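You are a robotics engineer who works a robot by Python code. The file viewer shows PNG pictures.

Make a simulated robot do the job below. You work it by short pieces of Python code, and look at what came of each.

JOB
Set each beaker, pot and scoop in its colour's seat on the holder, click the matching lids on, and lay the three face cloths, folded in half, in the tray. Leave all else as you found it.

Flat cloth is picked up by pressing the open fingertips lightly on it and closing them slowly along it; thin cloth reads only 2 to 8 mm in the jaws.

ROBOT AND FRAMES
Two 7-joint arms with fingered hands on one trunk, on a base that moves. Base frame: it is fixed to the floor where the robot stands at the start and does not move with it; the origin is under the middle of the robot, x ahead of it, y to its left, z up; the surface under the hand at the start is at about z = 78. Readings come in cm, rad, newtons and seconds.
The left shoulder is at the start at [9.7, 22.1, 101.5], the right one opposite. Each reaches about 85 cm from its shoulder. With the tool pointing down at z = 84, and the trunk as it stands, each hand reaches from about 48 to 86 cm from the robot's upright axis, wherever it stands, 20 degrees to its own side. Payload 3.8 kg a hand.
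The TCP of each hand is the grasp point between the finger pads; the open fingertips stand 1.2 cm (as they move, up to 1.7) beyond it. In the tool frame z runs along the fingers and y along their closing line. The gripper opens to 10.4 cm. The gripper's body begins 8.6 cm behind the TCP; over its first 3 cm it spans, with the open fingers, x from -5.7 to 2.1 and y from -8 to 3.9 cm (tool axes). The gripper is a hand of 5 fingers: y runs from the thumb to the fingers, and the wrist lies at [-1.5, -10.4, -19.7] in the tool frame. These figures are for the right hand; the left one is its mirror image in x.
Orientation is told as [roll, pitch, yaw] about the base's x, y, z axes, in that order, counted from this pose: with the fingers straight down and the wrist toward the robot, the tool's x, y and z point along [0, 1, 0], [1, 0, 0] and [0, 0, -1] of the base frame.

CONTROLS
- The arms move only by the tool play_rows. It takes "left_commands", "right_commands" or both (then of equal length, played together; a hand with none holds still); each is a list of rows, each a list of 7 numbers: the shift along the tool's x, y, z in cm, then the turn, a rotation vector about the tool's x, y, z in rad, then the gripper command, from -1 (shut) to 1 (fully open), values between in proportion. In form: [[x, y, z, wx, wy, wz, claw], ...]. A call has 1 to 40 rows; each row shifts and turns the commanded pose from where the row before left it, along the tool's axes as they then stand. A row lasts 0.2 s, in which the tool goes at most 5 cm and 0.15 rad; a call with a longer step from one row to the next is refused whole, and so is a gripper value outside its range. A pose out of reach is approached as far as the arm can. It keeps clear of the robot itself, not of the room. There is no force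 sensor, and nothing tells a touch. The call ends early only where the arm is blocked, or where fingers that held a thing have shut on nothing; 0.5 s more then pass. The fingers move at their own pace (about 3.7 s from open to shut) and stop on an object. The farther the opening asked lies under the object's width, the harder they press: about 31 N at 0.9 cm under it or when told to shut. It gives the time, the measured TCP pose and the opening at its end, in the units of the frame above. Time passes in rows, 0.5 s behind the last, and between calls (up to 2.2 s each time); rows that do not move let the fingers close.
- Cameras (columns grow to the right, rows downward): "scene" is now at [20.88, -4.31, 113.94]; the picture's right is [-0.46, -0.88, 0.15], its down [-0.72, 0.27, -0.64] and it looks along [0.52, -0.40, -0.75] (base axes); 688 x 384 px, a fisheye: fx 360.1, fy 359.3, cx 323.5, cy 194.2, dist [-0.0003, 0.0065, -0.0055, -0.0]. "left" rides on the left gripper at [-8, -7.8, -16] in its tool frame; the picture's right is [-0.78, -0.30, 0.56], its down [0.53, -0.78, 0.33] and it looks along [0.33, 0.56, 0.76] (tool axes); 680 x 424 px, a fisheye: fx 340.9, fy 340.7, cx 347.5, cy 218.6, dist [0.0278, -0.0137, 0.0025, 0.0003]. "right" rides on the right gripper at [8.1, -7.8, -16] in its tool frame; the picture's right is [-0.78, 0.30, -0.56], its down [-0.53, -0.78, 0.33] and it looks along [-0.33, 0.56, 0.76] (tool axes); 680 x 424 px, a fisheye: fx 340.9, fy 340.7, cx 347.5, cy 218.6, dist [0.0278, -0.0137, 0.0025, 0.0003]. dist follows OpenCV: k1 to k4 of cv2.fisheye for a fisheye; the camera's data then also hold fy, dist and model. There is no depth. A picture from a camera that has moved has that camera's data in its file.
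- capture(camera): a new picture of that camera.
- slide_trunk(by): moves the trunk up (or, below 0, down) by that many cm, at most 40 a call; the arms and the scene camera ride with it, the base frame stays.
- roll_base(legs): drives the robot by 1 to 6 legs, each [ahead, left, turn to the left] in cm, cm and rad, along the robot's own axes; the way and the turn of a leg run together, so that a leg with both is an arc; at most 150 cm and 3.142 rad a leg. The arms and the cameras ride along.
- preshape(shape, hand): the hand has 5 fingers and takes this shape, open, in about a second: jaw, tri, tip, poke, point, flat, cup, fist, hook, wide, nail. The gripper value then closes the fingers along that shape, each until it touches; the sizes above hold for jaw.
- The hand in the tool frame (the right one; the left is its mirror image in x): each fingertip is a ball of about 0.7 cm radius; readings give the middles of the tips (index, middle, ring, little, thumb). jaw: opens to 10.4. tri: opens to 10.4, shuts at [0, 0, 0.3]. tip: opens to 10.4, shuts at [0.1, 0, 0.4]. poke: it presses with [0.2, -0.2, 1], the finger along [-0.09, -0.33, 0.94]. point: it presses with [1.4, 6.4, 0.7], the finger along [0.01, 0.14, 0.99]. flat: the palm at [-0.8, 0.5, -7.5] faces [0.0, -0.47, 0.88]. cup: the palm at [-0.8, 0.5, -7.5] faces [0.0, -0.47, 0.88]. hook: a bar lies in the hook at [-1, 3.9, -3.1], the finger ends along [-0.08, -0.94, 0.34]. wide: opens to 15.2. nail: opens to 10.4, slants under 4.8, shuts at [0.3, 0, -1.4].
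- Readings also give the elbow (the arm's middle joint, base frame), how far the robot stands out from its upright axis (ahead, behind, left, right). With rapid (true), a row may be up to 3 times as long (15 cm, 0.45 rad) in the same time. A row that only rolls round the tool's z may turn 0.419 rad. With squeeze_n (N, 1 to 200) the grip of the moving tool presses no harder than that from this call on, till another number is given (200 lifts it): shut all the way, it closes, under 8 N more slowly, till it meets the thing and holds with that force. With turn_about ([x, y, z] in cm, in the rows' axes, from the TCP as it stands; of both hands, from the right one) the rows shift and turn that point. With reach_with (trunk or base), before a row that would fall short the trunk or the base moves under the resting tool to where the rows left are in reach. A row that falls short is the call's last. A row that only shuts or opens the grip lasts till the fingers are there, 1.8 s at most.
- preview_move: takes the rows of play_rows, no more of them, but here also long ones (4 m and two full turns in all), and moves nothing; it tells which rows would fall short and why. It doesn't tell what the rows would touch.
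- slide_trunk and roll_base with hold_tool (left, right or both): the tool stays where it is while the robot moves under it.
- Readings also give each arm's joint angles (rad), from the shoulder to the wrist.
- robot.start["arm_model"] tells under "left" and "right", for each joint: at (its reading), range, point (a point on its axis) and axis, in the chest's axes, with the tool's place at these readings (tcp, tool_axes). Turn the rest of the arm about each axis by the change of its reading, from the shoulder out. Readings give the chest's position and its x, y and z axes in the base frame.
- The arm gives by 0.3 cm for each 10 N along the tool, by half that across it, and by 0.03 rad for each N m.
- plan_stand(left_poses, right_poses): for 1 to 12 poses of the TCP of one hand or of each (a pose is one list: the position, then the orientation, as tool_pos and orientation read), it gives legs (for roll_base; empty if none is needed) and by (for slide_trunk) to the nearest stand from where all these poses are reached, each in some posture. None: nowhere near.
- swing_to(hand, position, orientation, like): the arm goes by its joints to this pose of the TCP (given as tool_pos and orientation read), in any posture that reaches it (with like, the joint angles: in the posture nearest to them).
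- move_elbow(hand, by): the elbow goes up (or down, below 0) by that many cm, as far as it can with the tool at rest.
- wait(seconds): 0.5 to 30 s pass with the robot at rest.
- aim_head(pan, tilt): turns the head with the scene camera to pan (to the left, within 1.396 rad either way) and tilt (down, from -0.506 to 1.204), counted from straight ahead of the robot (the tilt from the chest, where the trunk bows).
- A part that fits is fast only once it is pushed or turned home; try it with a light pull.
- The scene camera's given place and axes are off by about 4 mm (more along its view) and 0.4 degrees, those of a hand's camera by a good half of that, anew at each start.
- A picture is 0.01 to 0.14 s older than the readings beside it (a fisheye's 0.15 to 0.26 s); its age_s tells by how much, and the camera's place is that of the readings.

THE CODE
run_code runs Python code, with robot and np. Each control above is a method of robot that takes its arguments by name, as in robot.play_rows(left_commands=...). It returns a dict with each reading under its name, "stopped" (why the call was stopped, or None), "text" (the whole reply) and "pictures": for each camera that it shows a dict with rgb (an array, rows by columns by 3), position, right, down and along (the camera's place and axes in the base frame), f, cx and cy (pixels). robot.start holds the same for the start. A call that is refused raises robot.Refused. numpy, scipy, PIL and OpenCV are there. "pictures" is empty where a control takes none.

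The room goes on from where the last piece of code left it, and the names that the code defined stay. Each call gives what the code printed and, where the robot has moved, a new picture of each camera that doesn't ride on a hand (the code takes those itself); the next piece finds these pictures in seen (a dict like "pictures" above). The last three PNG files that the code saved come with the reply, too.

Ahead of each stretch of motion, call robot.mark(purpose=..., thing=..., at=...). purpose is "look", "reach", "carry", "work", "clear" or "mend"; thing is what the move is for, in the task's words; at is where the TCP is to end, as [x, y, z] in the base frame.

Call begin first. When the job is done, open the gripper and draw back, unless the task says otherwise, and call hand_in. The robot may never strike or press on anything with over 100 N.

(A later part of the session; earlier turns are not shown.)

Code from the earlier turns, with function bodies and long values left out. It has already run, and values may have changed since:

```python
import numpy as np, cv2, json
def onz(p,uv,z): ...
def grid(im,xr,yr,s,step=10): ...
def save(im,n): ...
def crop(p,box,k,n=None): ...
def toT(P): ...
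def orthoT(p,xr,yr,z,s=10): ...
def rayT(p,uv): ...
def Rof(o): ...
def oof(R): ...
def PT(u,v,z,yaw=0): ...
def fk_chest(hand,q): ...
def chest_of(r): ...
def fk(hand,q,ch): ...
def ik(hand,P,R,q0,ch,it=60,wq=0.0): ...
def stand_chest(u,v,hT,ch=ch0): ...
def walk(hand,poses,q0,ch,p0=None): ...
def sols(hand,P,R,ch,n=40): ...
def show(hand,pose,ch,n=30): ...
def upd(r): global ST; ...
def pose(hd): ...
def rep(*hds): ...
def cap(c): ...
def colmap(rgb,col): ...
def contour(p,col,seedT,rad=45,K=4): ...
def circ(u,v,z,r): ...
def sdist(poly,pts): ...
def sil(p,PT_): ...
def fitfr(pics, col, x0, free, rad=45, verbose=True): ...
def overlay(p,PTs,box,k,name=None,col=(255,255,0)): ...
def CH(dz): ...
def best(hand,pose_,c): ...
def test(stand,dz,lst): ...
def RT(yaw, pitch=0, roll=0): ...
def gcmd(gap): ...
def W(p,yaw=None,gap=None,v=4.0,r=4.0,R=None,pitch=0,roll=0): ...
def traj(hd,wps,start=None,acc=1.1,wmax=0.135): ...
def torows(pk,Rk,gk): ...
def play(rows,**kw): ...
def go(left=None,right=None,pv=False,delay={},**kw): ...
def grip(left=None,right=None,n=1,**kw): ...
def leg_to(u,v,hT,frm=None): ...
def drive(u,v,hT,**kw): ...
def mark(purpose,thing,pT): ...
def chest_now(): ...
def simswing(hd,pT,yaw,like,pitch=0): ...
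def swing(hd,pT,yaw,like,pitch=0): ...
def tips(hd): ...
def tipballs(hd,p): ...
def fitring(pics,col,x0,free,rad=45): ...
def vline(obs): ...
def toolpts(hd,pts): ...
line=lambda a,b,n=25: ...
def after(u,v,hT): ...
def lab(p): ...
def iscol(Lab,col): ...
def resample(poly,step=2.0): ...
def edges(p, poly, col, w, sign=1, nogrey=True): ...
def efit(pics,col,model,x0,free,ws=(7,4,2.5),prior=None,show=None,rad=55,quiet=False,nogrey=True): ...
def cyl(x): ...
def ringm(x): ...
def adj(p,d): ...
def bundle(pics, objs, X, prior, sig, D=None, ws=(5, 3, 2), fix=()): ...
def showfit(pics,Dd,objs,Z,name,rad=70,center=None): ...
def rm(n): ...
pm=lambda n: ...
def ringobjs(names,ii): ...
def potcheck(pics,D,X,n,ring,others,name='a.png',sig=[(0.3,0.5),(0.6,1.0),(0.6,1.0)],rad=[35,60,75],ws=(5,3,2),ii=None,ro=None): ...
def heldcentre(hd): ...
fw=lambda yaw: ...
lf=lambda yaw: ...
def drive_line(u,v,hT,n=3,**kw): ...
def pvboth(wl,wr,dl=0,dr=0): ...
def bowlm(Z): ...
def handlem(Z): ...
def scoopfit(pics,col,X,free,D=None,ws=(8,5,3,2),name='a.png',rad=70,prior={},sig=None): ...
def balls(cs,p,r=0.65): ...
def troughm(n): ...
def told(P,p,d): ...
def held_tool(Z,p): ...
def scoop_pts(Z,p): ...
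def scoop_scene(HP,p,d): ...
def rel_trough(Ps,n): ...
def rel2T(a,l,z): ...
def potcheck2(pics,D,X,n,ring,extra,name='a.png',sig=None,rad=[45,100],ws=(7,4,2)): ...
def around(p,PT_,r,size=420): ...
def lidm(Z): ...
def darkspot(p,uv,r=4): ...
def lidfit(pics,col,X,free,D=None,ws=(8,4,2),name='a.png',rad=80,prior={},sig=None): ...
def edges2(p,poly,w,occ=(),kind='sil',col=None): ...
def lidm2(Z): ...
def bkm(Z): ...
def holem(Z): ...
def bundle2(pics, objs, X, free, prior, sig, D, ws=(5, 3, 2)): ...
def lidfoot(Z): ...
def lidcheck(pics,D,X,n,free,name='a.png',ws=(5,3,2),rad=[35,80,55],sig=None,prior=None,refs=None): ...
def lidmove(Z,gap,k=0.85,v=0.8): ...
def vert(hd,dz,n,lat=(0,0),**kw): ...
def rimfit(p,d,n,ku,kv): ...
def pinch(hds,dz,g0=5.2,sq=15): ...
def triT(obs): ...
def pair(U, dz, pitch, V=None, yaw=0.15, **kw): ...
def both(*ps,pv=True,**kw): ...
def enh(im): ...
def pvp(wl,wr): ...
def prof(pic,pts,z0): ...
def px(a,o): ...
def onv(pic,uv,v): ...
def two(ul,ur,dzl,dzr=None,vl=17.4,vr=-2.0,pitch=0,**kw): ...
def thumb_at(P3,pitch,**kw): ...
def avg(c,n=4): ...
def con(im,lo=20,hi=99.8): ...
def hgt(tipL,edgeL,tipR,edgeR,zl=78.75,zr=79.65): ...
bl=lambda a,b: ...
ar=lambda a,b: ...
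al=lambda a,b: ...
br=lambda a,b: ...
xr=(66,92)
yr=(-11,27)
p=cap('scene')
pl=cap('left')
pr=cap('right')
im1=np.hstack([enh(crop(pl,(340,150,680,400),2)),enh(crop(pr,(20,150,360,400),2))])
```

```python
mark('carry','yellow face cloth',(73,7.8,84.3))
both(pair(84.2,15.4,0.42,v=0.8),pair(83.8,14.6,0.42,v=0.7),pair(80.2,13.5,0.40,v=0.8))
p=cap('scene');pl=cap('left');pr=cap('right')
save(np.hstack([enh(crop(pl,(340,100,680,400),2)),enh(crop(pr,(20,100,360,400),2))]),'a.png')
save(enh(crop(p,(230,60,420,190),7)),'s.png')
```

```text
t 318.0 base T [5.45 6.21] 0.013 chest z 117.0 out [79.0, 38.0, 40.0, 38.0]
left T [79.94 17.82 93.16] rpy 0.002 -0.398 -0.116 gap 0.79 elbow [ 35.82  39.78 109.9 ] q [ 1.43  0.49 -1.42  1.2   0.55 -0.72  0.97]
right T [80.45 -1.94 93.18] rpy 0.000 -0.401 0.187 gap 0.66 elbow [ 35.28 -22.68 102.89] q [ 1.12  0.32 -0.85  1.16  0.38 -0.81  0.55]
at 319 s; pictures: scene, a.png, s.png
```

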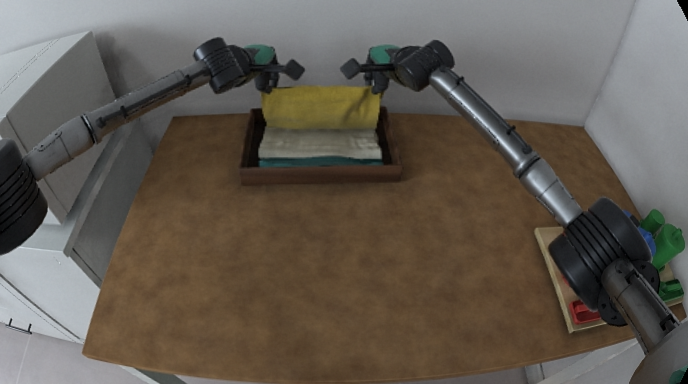

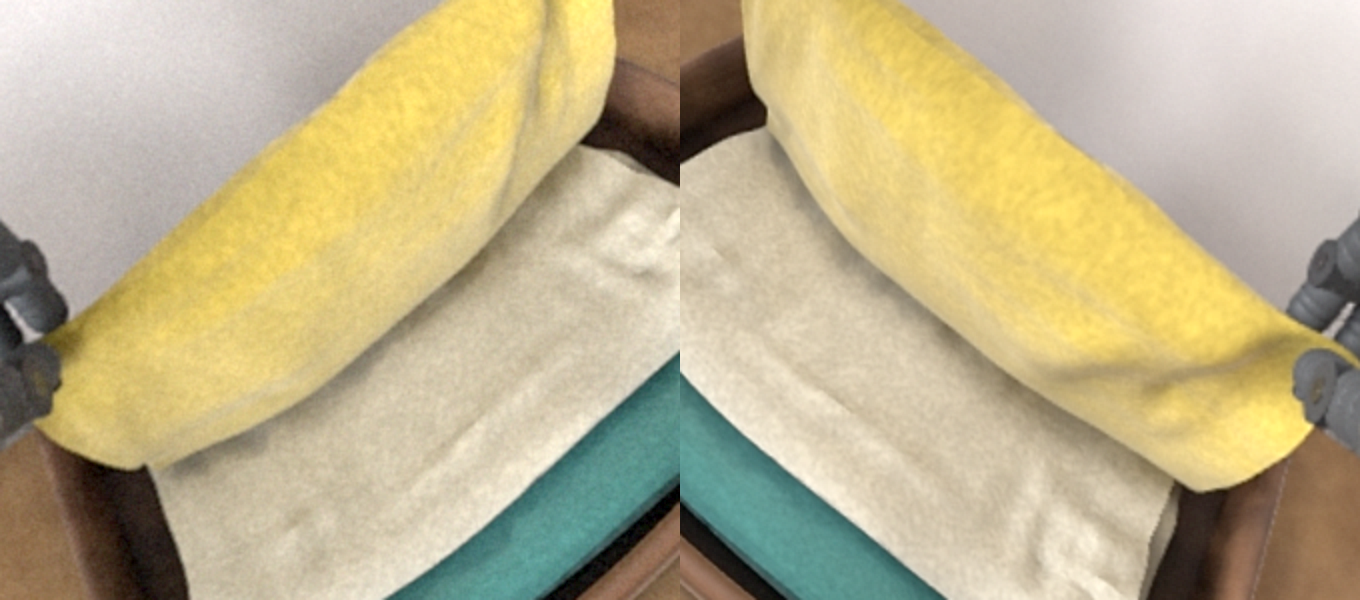

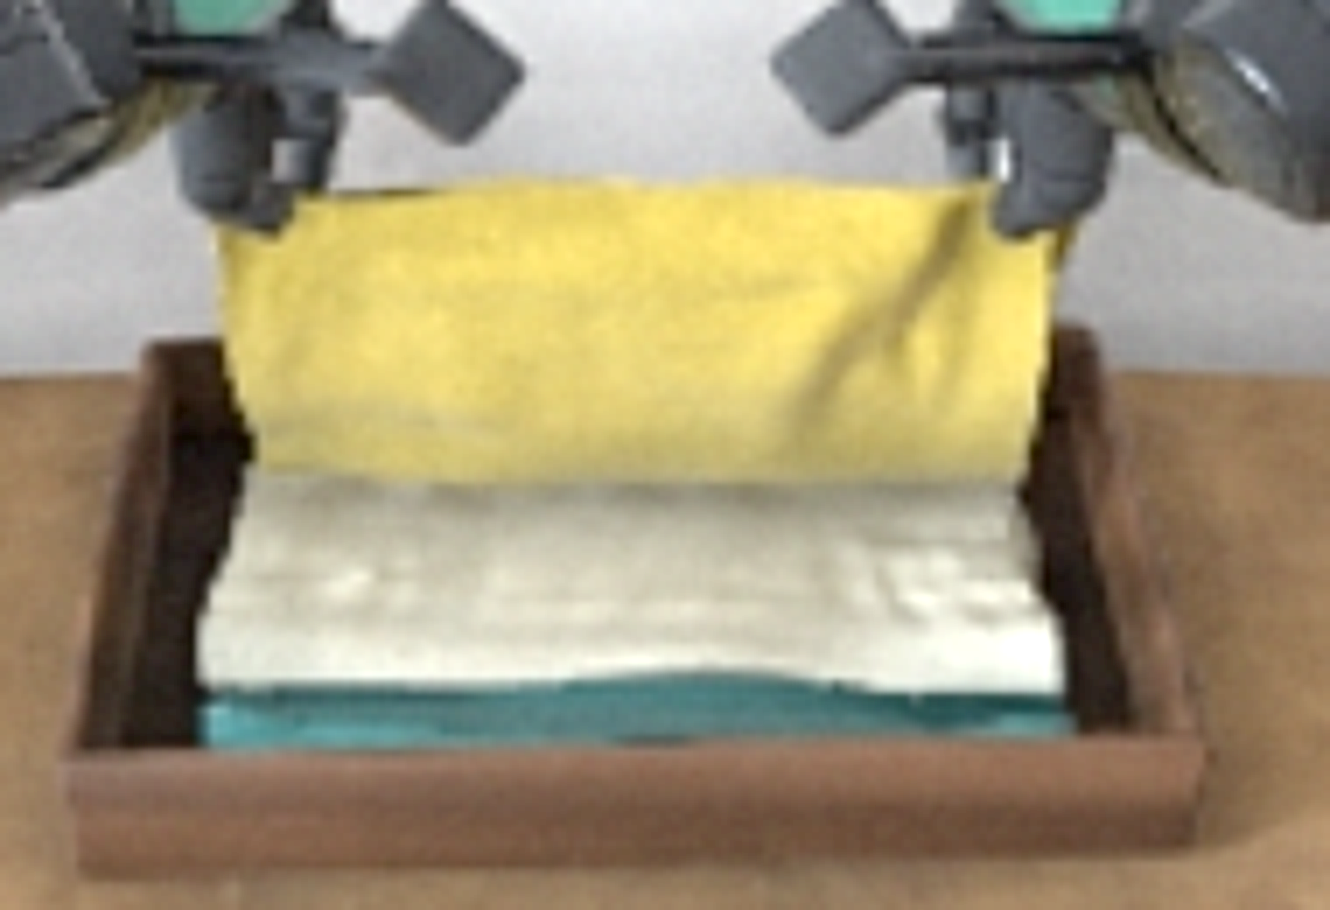

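```python
both((pair(78.2,13.2,0.38,v=0.6)[0],pair(78.9,13.1,0.38,v=0.45)[1]))
p=cap('scene');pl=cap('left');pr=cap('right')
save(np.hstack([enh(crop(pl,(340,100,680,400),2)),enh(crop(pr,(20,100,360,400),2))]),'a.png')
save(enh(crop(p,(230,60,420,190),7)),'s.png')
```

```text
t 319.8 base T [5.45 6.21] 0.013 chest z 117.0 out [78.0, 38.0, 42.0, 38.0]
left T [77.99 17.76 92.88] rpy 0.000 -0.378 -0.117 gap 0.79 elbow [ 35.15  41.23 109.69] q [ 1.41  0.54 -1.41  1.31  0.54 -0.77  0.99]
right T [79.16 -2.01 93.03] rpy 0.004 -0.384 0.186 gap 0.66 elbow [ 34.75 -23.48 102.41] q [ 1.1   0.35 -0.84  1.23  0.39 -0.85  0.56]
at 320 s; pictures: scene, a.png, s.png
```

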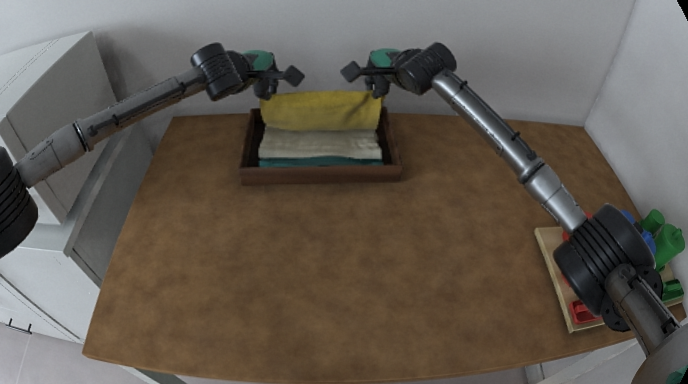

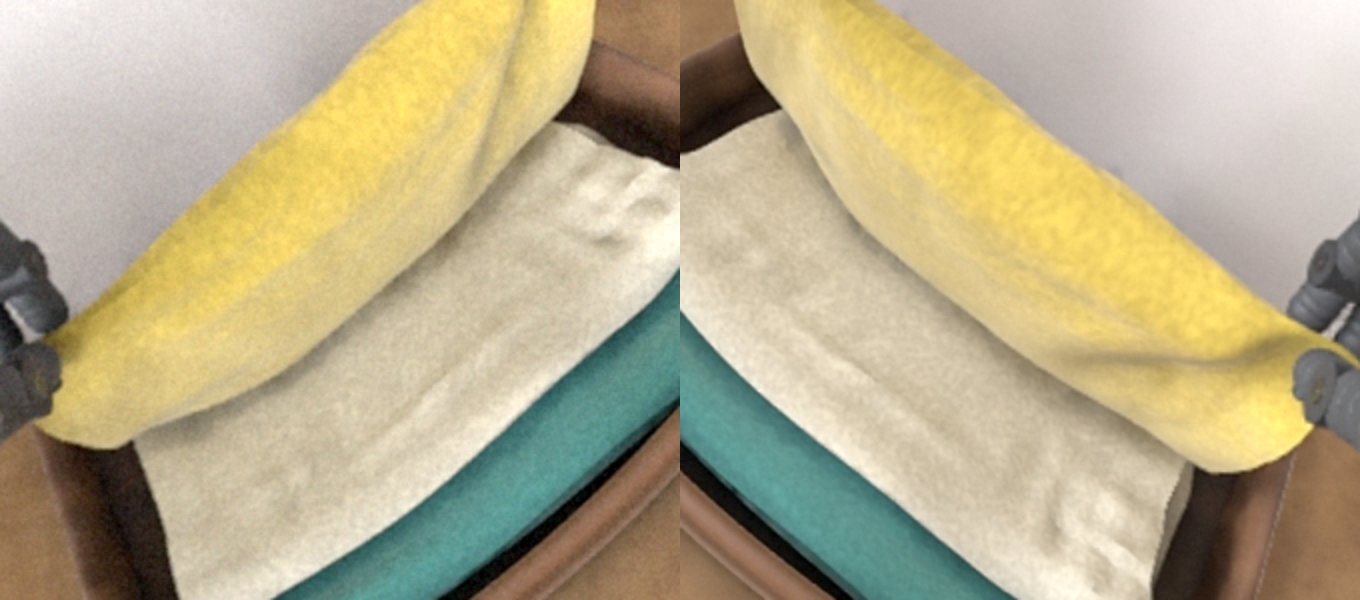

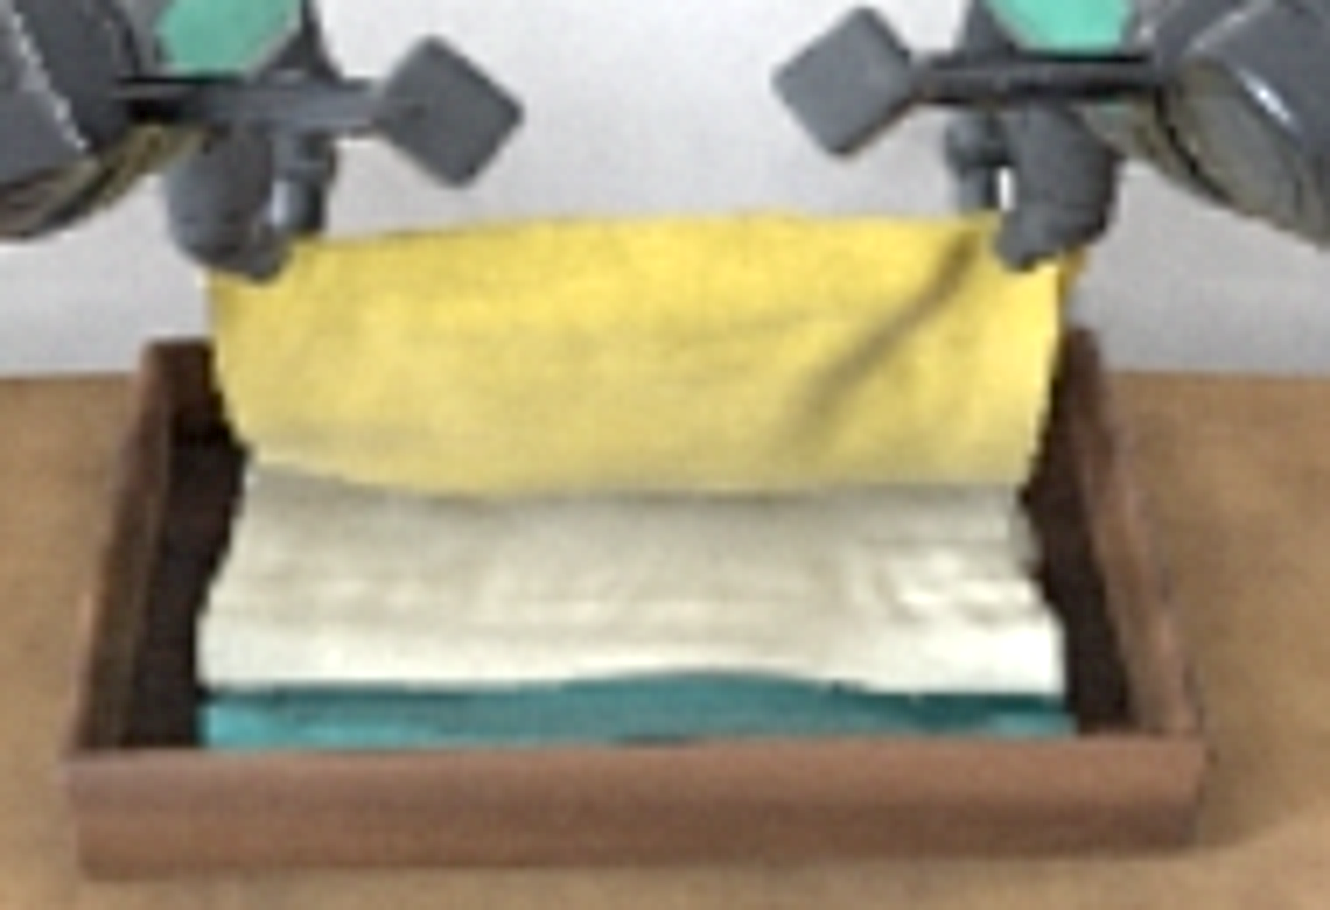

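```python
both(pair(79.4,12.0,0.38,v=0.7),pair(80.9,11.2,0.38,v=0.8),pair(80.7,10.4,0.36,v=0.7),pair(78.0,8.3,0.28,v=1.1),pair(75.5,6.3,0.18,v=1.0),pair(73.8,4.9,0.10,v=0.8))
p=cap('scene');pl=cap('left');pr=cap('right')
save(np.hstack([enh(crop(pl,(320,0,660,340),2)),enh(crop(pr,(30,0,370,340),2))]),'a.png')
save(enh(crop(p,(230,90,420,190),7)),'s.png')
save(enh(np.hstack([grid(orthoT(pl,xr,yr,80.7,18),xr,yr,18,5),grid(orthoT(pr,xr,yr,81.2,18),xr,yr,18,5)])),'o.png')
```

```text
t 323.3 base T [5.45 6.21] 0.013 chest z 117.08 out [74.0, 38.0, 40.0, 38.0]
left T [73.53 17.5  84.52] rpy -0.005 -0.101 -0.111 gap 0.76 elbow [ 35.25  39.85 108.21] q [ 1.36  0.49 -1.46  1.23  0.77 -0.86  0.85]
right T [74.04 -2.21 84.68] rpy -0.009 -0.094 0.185 gap 0.66 elbow [ 34.2  -23.   101.41] q [ 1.06  0.34 -0.9   1.19  0.52 -1.03  0.51]
at 323 s; pictures: scene, a.png, s.png, o.png
```

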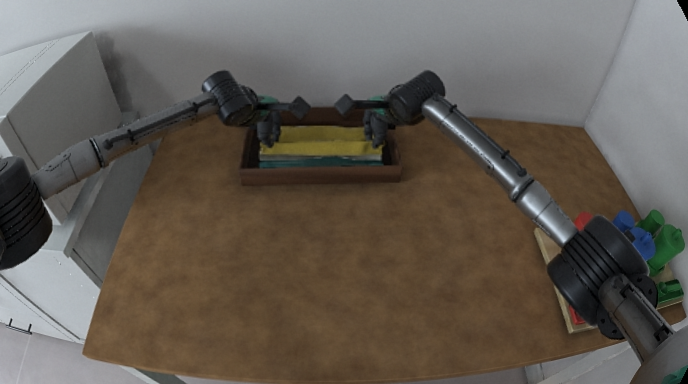

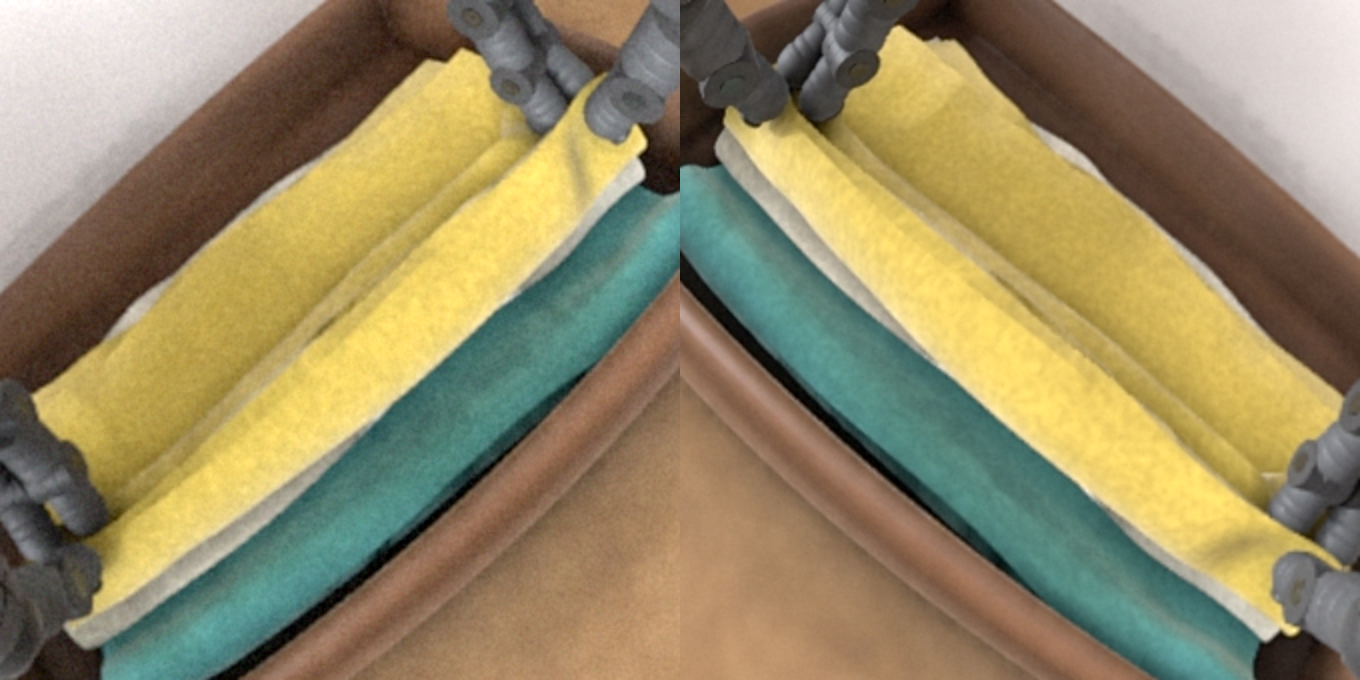

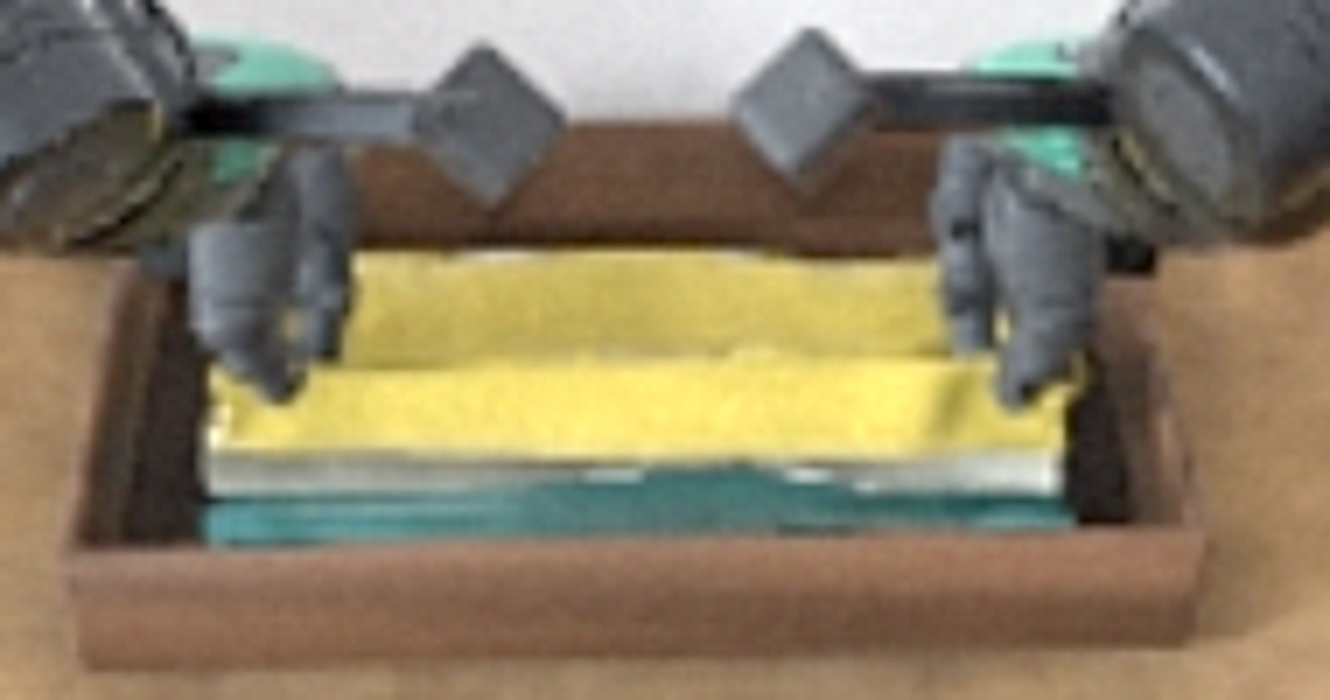

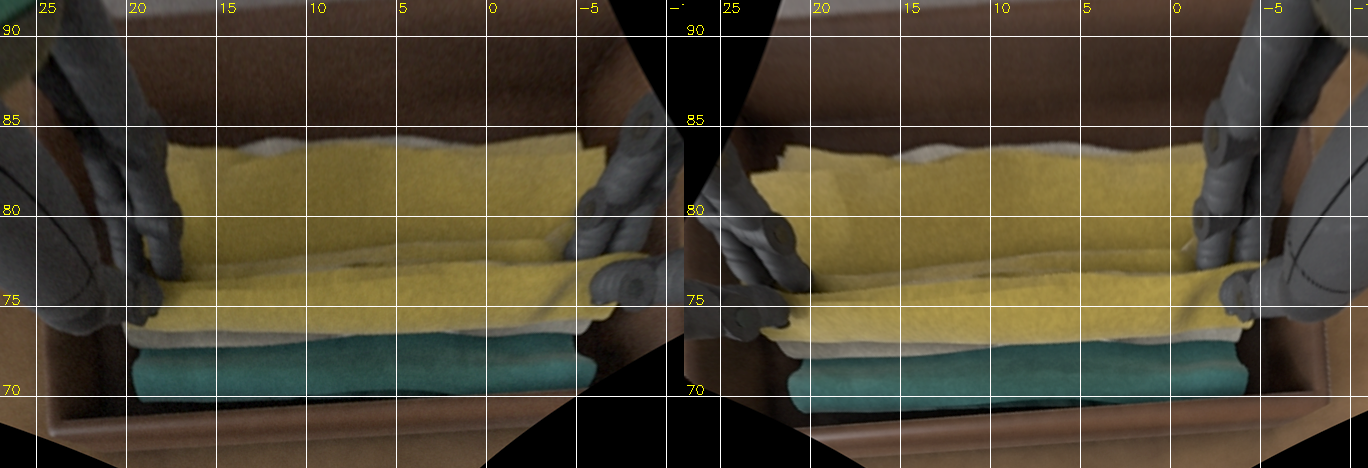

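```python
both(pair(72.6,4.3,0.08,v=0.55))
mark('clear','yellow face cloth',(70,7.7,89))
grip(left=2.6,right=2.6)
both(pair(72.0,7.0,0.08,v=1.2,gap=2.6),pair(70.0,9.5,0.08,v=1.6,gap=3.4))
p=cap('scene');pl=cap('left');pr=cap('right')
save(np.hstack([enh(crop(pl,(320,0,660,340),2)),enh(crop(pr,(30,0,370,340),2))]),'a.png')
save(enh(crop(p,(230,90,420,190),7)),'s.png')
save(enh(np.hstack([grid(orthoT(pl,xr,yr,81.0,18),xr,yr,18,5),grid(orthoT(pr,xr,yr,81.5,18),xr,yr,18,5)])),'o.png')
```

```text
t 324.4 base T [5.45 6.21] 0.013 chest z 117.08 out [72.0, 38.0, 41.0, 39.0]
left T [72.4  17.55 83.97] rpy 0.002 -0.084 -0.111 gap 0.76 elbow [ 35.    40.38 108.01] q [ 1.35  0.51 -1.46  1.28  0.76 -0.89  0.87]
right T [72.74 -2.24 84.11] rpy 0.005 -0.080 0.184 gap 0.66 elbow [ 33.54 -23.75 100.79] q [ 1.03  0.36 -0.9   1.25  0.52 -1.05  0.53]
t 327.4 base T [5.45 6.21] 0.013 chest z 116.98 out [71.0, 38.0, 44.0, 41.0]
left T [69.73 17.39 89.12] rpy 0.002 -0.078 -0.113 gap 3.43 elbow [ 34.31  42.93 110.2 ] q [ 1.43  0.61 -1.44  1.49  0.81 -1.02  0.91]
right T [70.3  -2.37 89.23] rpy 0.003 -0.082 0.190 gap 3.2 elbow [ 33.22 -25.78 101.32] q [ 1.03  0.43 -0.86  1.46  0.55 -1.2   0.56]
at 327 s; pictures: scene, a.png, s.png, o.png
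```

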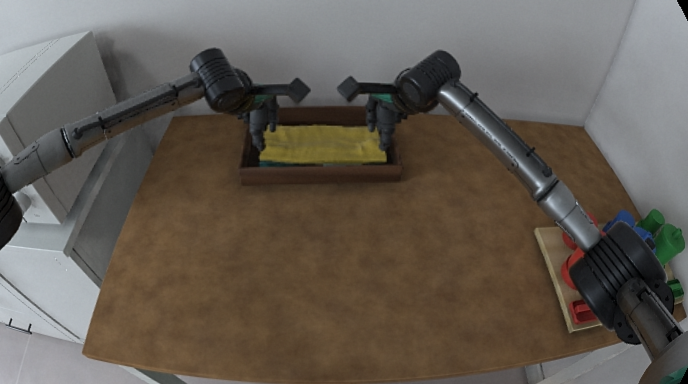

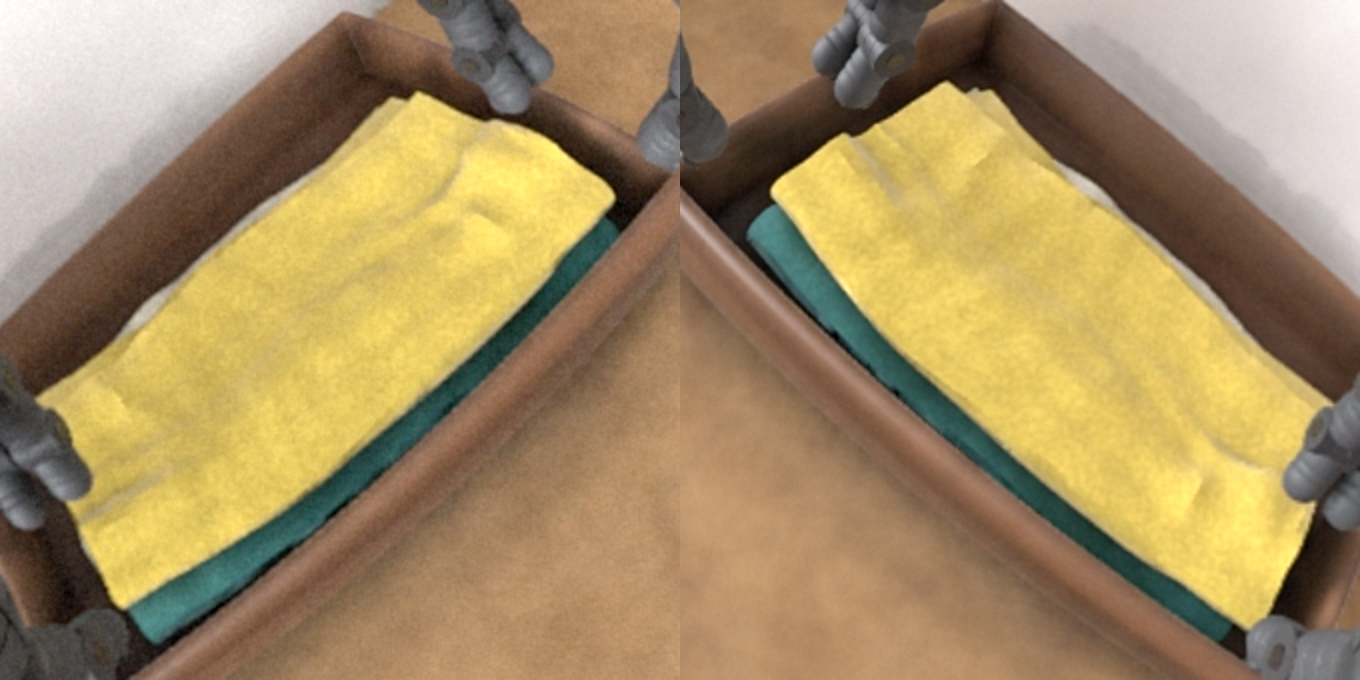

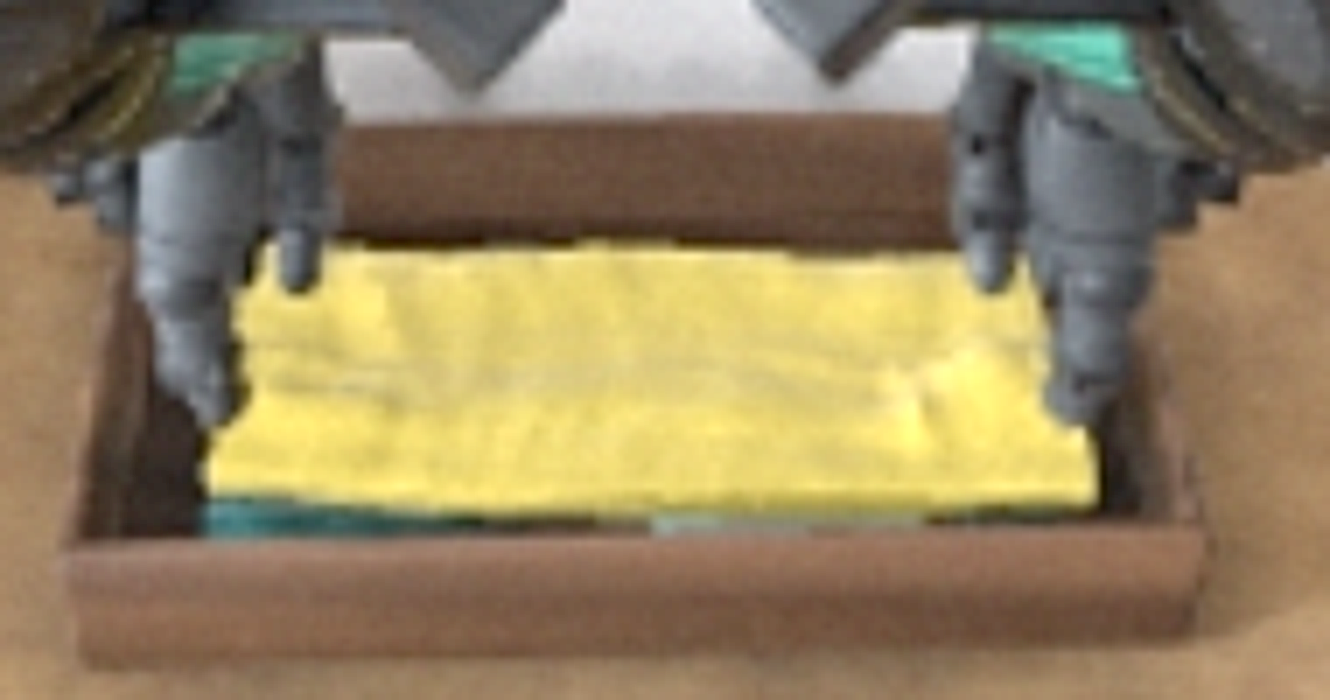

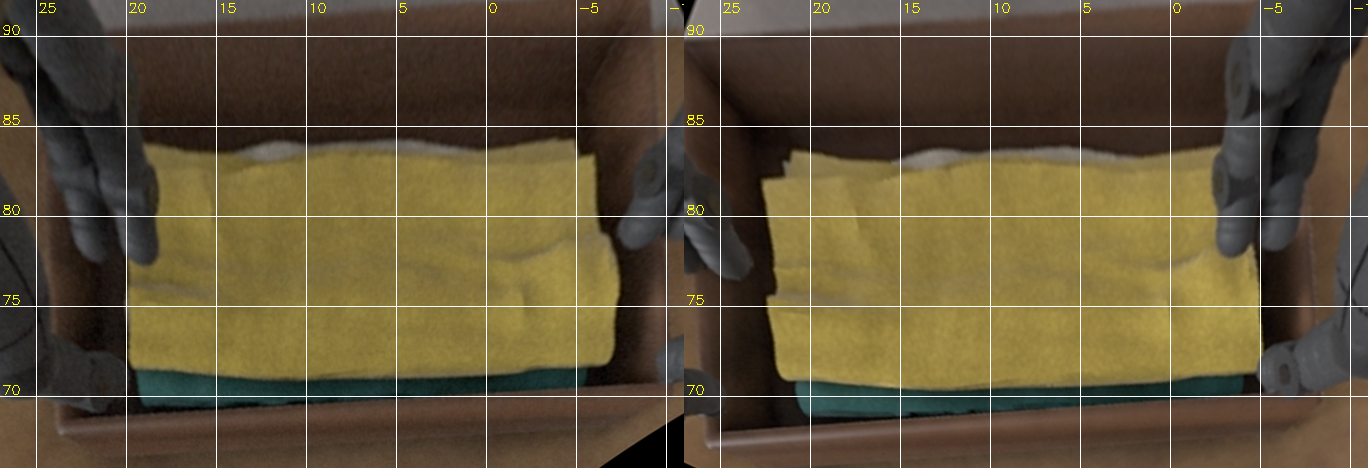

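```python
pl=avg('left');pr=avg('right');p=avg('scene')
save(enh(crop(pr,(120,20,240,110),11)),'a.png');save(enh(crop(pl,(470,25,590,115),11)),'b.png')
```

```text
at 327 s; pictures: a.png, b.png
```

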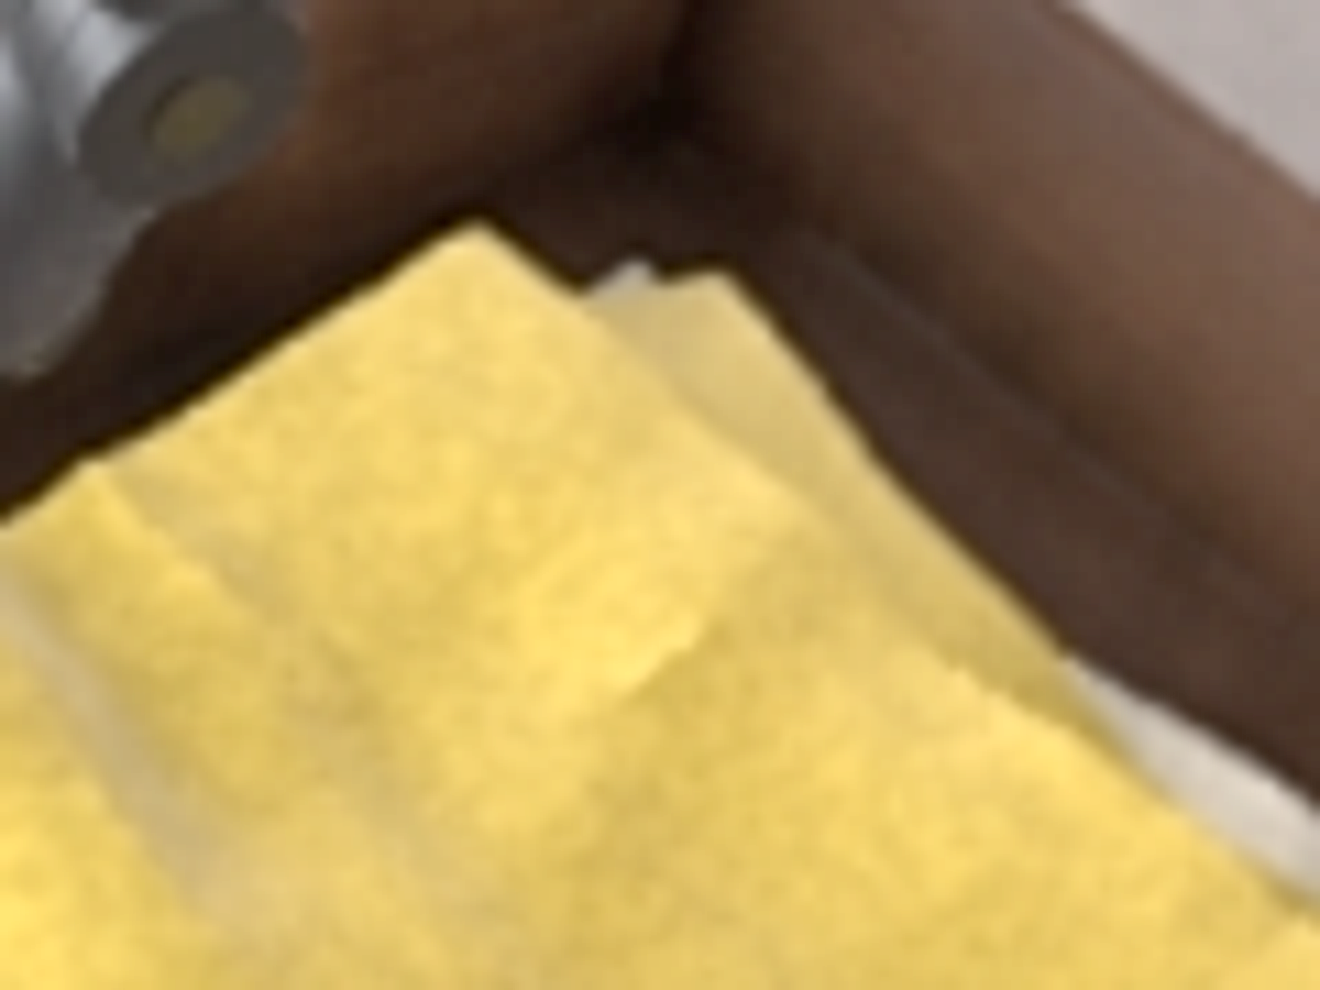

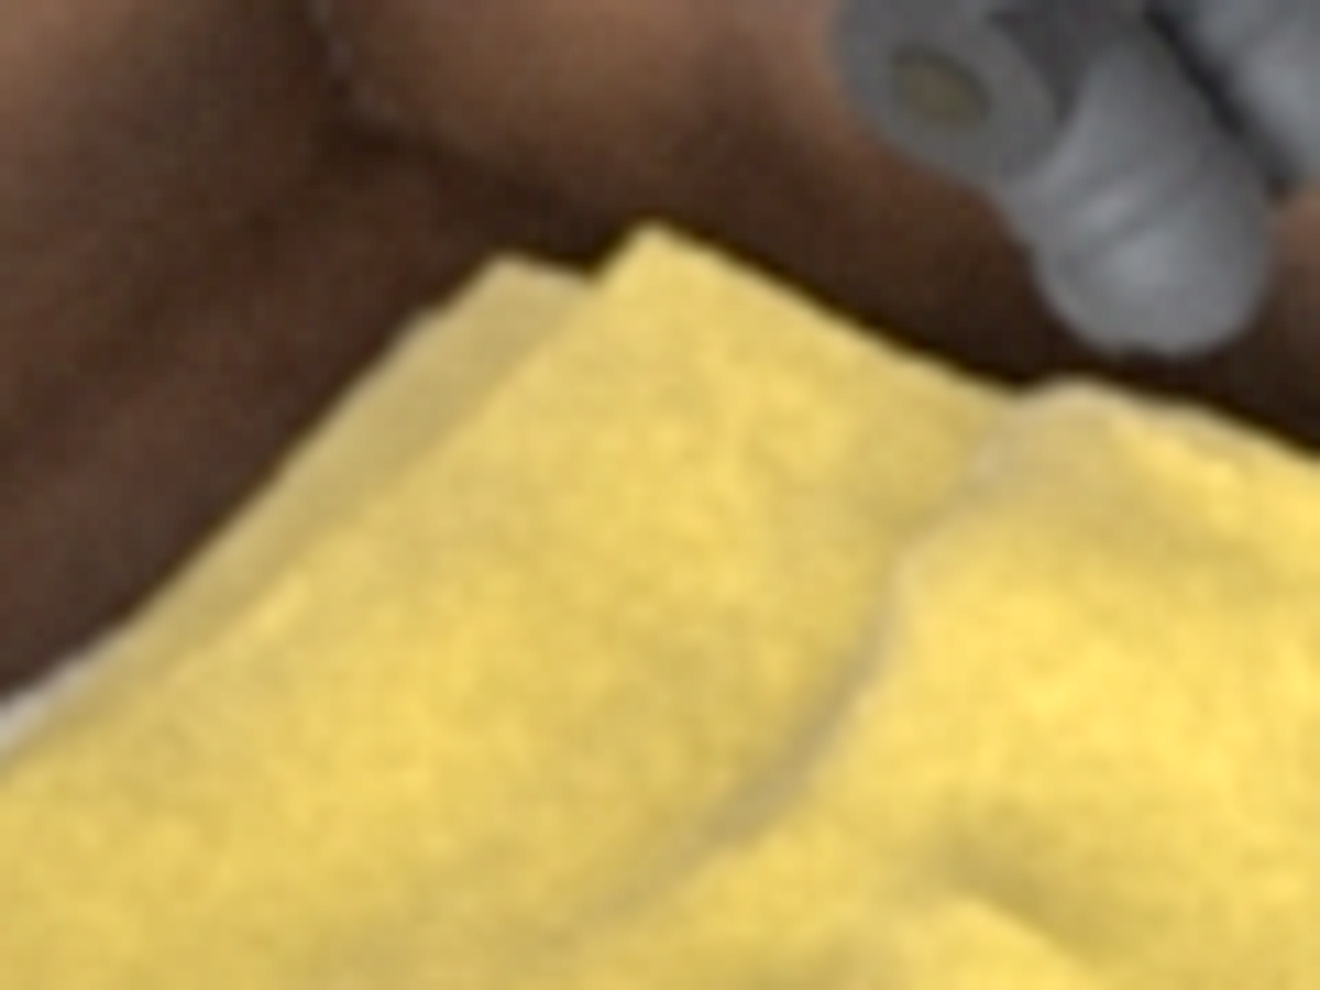

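```python
pl0,pr0=pl,pr
mark('clear','face cloths in the tray',(57,8,97))
both((W((57,27,97),-0.15,10.4,pitch=0.25,v=2.0),W((57,-11,97),0.15,10.4,pitch=0.25,v=2.0)))
pl=avg('left');pr=avg('right');p=avg('scene')
save(enh(np.hstack([pl['rgb'],pr['rgb']])),'h.png')
save(enh(crop(p,(230,90,420,190),7)),'s.png')
save(enh(crop(p,(520,190,688,345),7)),'c.png')
```

```text
t 330.0 base T [5.45 6.21] 0.013 chest z 117.11 out [59.0, 38.0, 56.0, 53.0]
left T [56.98 27.06 96.96] rpy 0.000 -0.251 -0.146 gap 9.93 elbow [ 20.46  55.48 113.69] q [ 1.37  1.26 -1.33  2.22  0.73 -0.99  1.01]
right T [ 56.98 -10.95  96.99] rpy -0.004 -0.248 0.154 gap 9.8 elbow [ 22.55 -38.97 103.51] q [ 0.73  0.98 -0.63  2.24  0.58 -1.28  0.81]
at 330 s; pictures: scene, h.png, s.png, c.png
```

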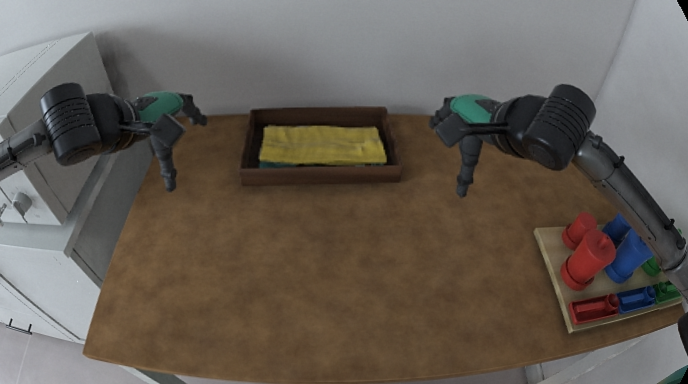

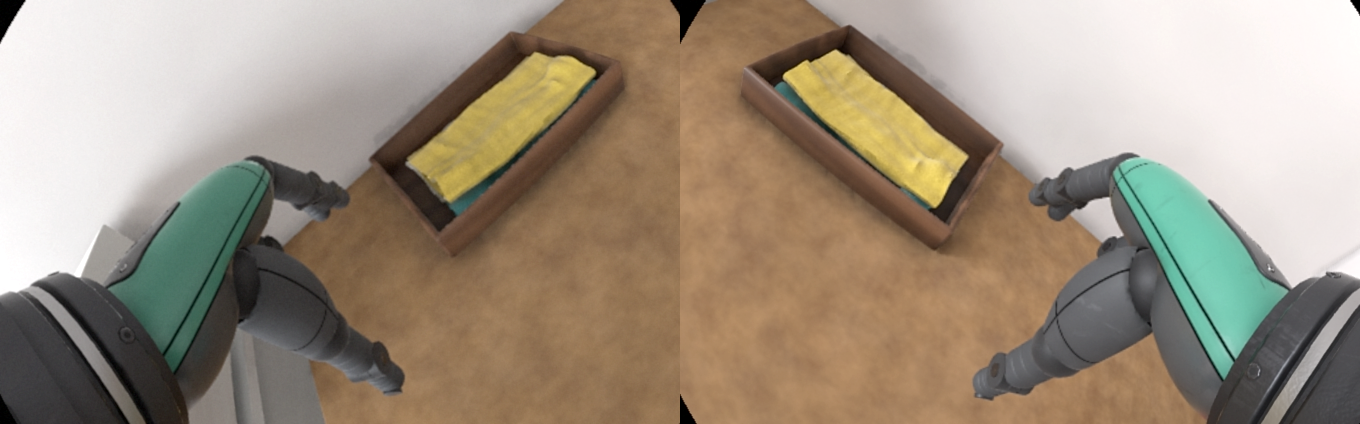

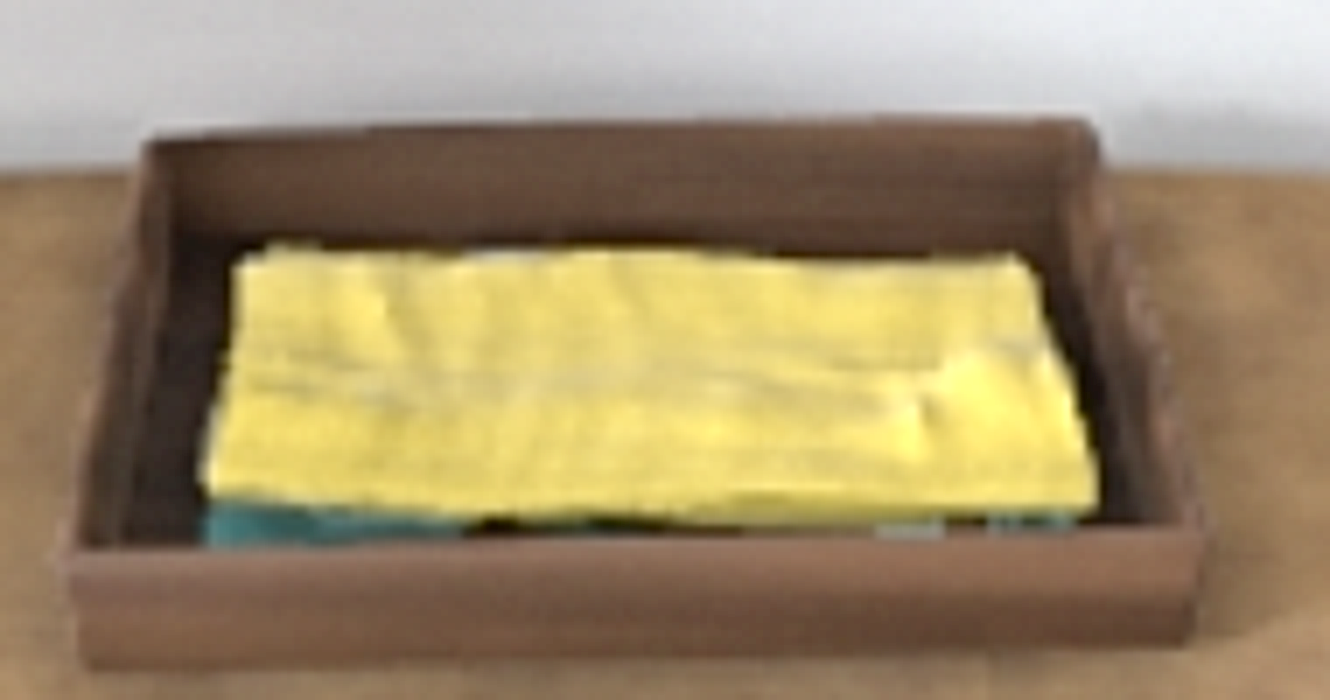

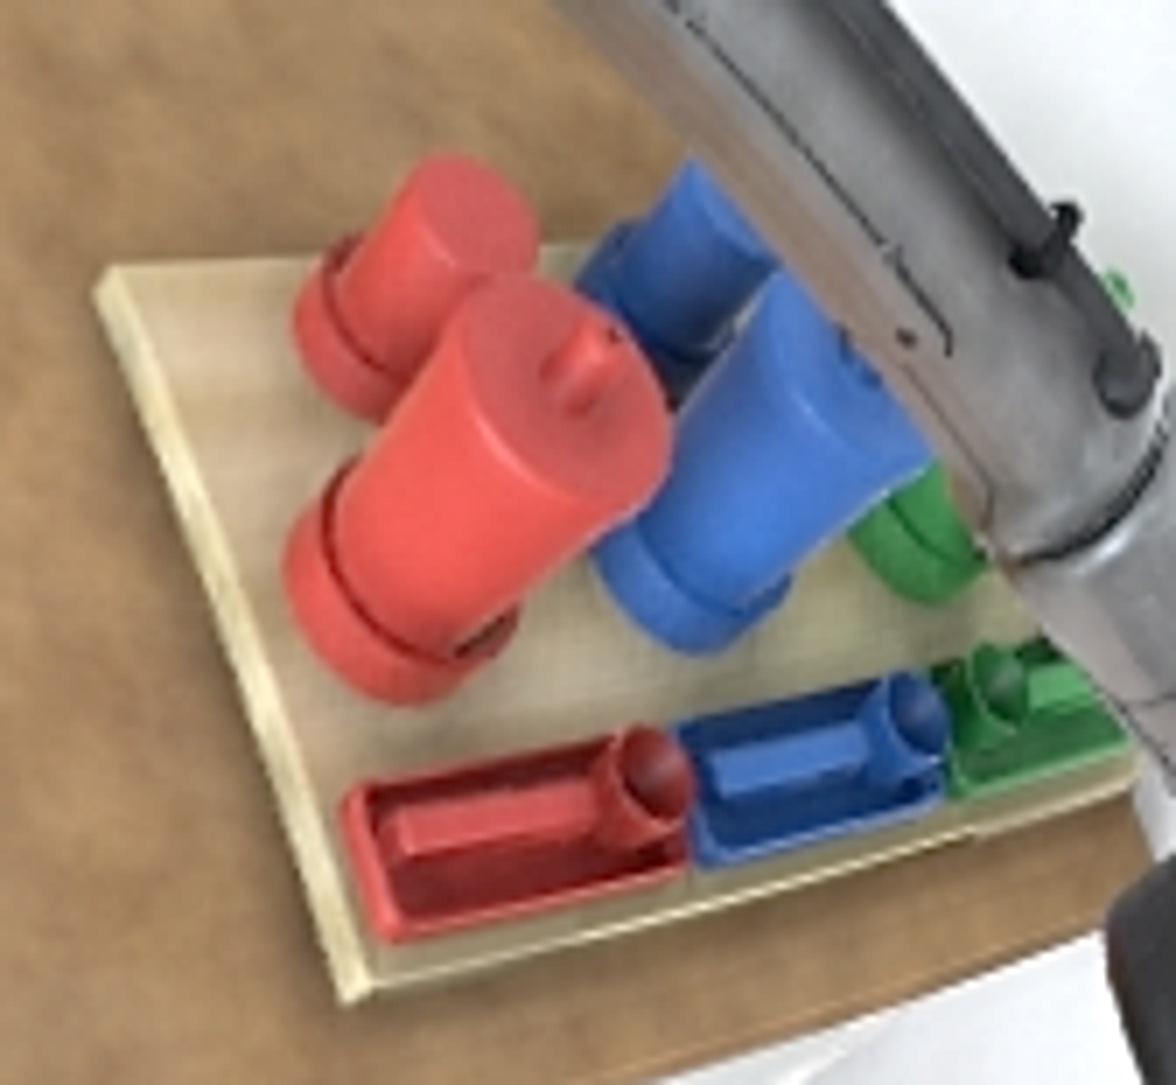

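```python
save(enh(crop(pl,(385,130,485,230),11)),'a.png');save(enh(crop(pr,(225,130,315,220),12)),'b.png');save(enh(crop(pr,(85,30,195,110),11)),'c.png')
```

```text
at 330 s; pictures: a.png, b.png, c.png
```

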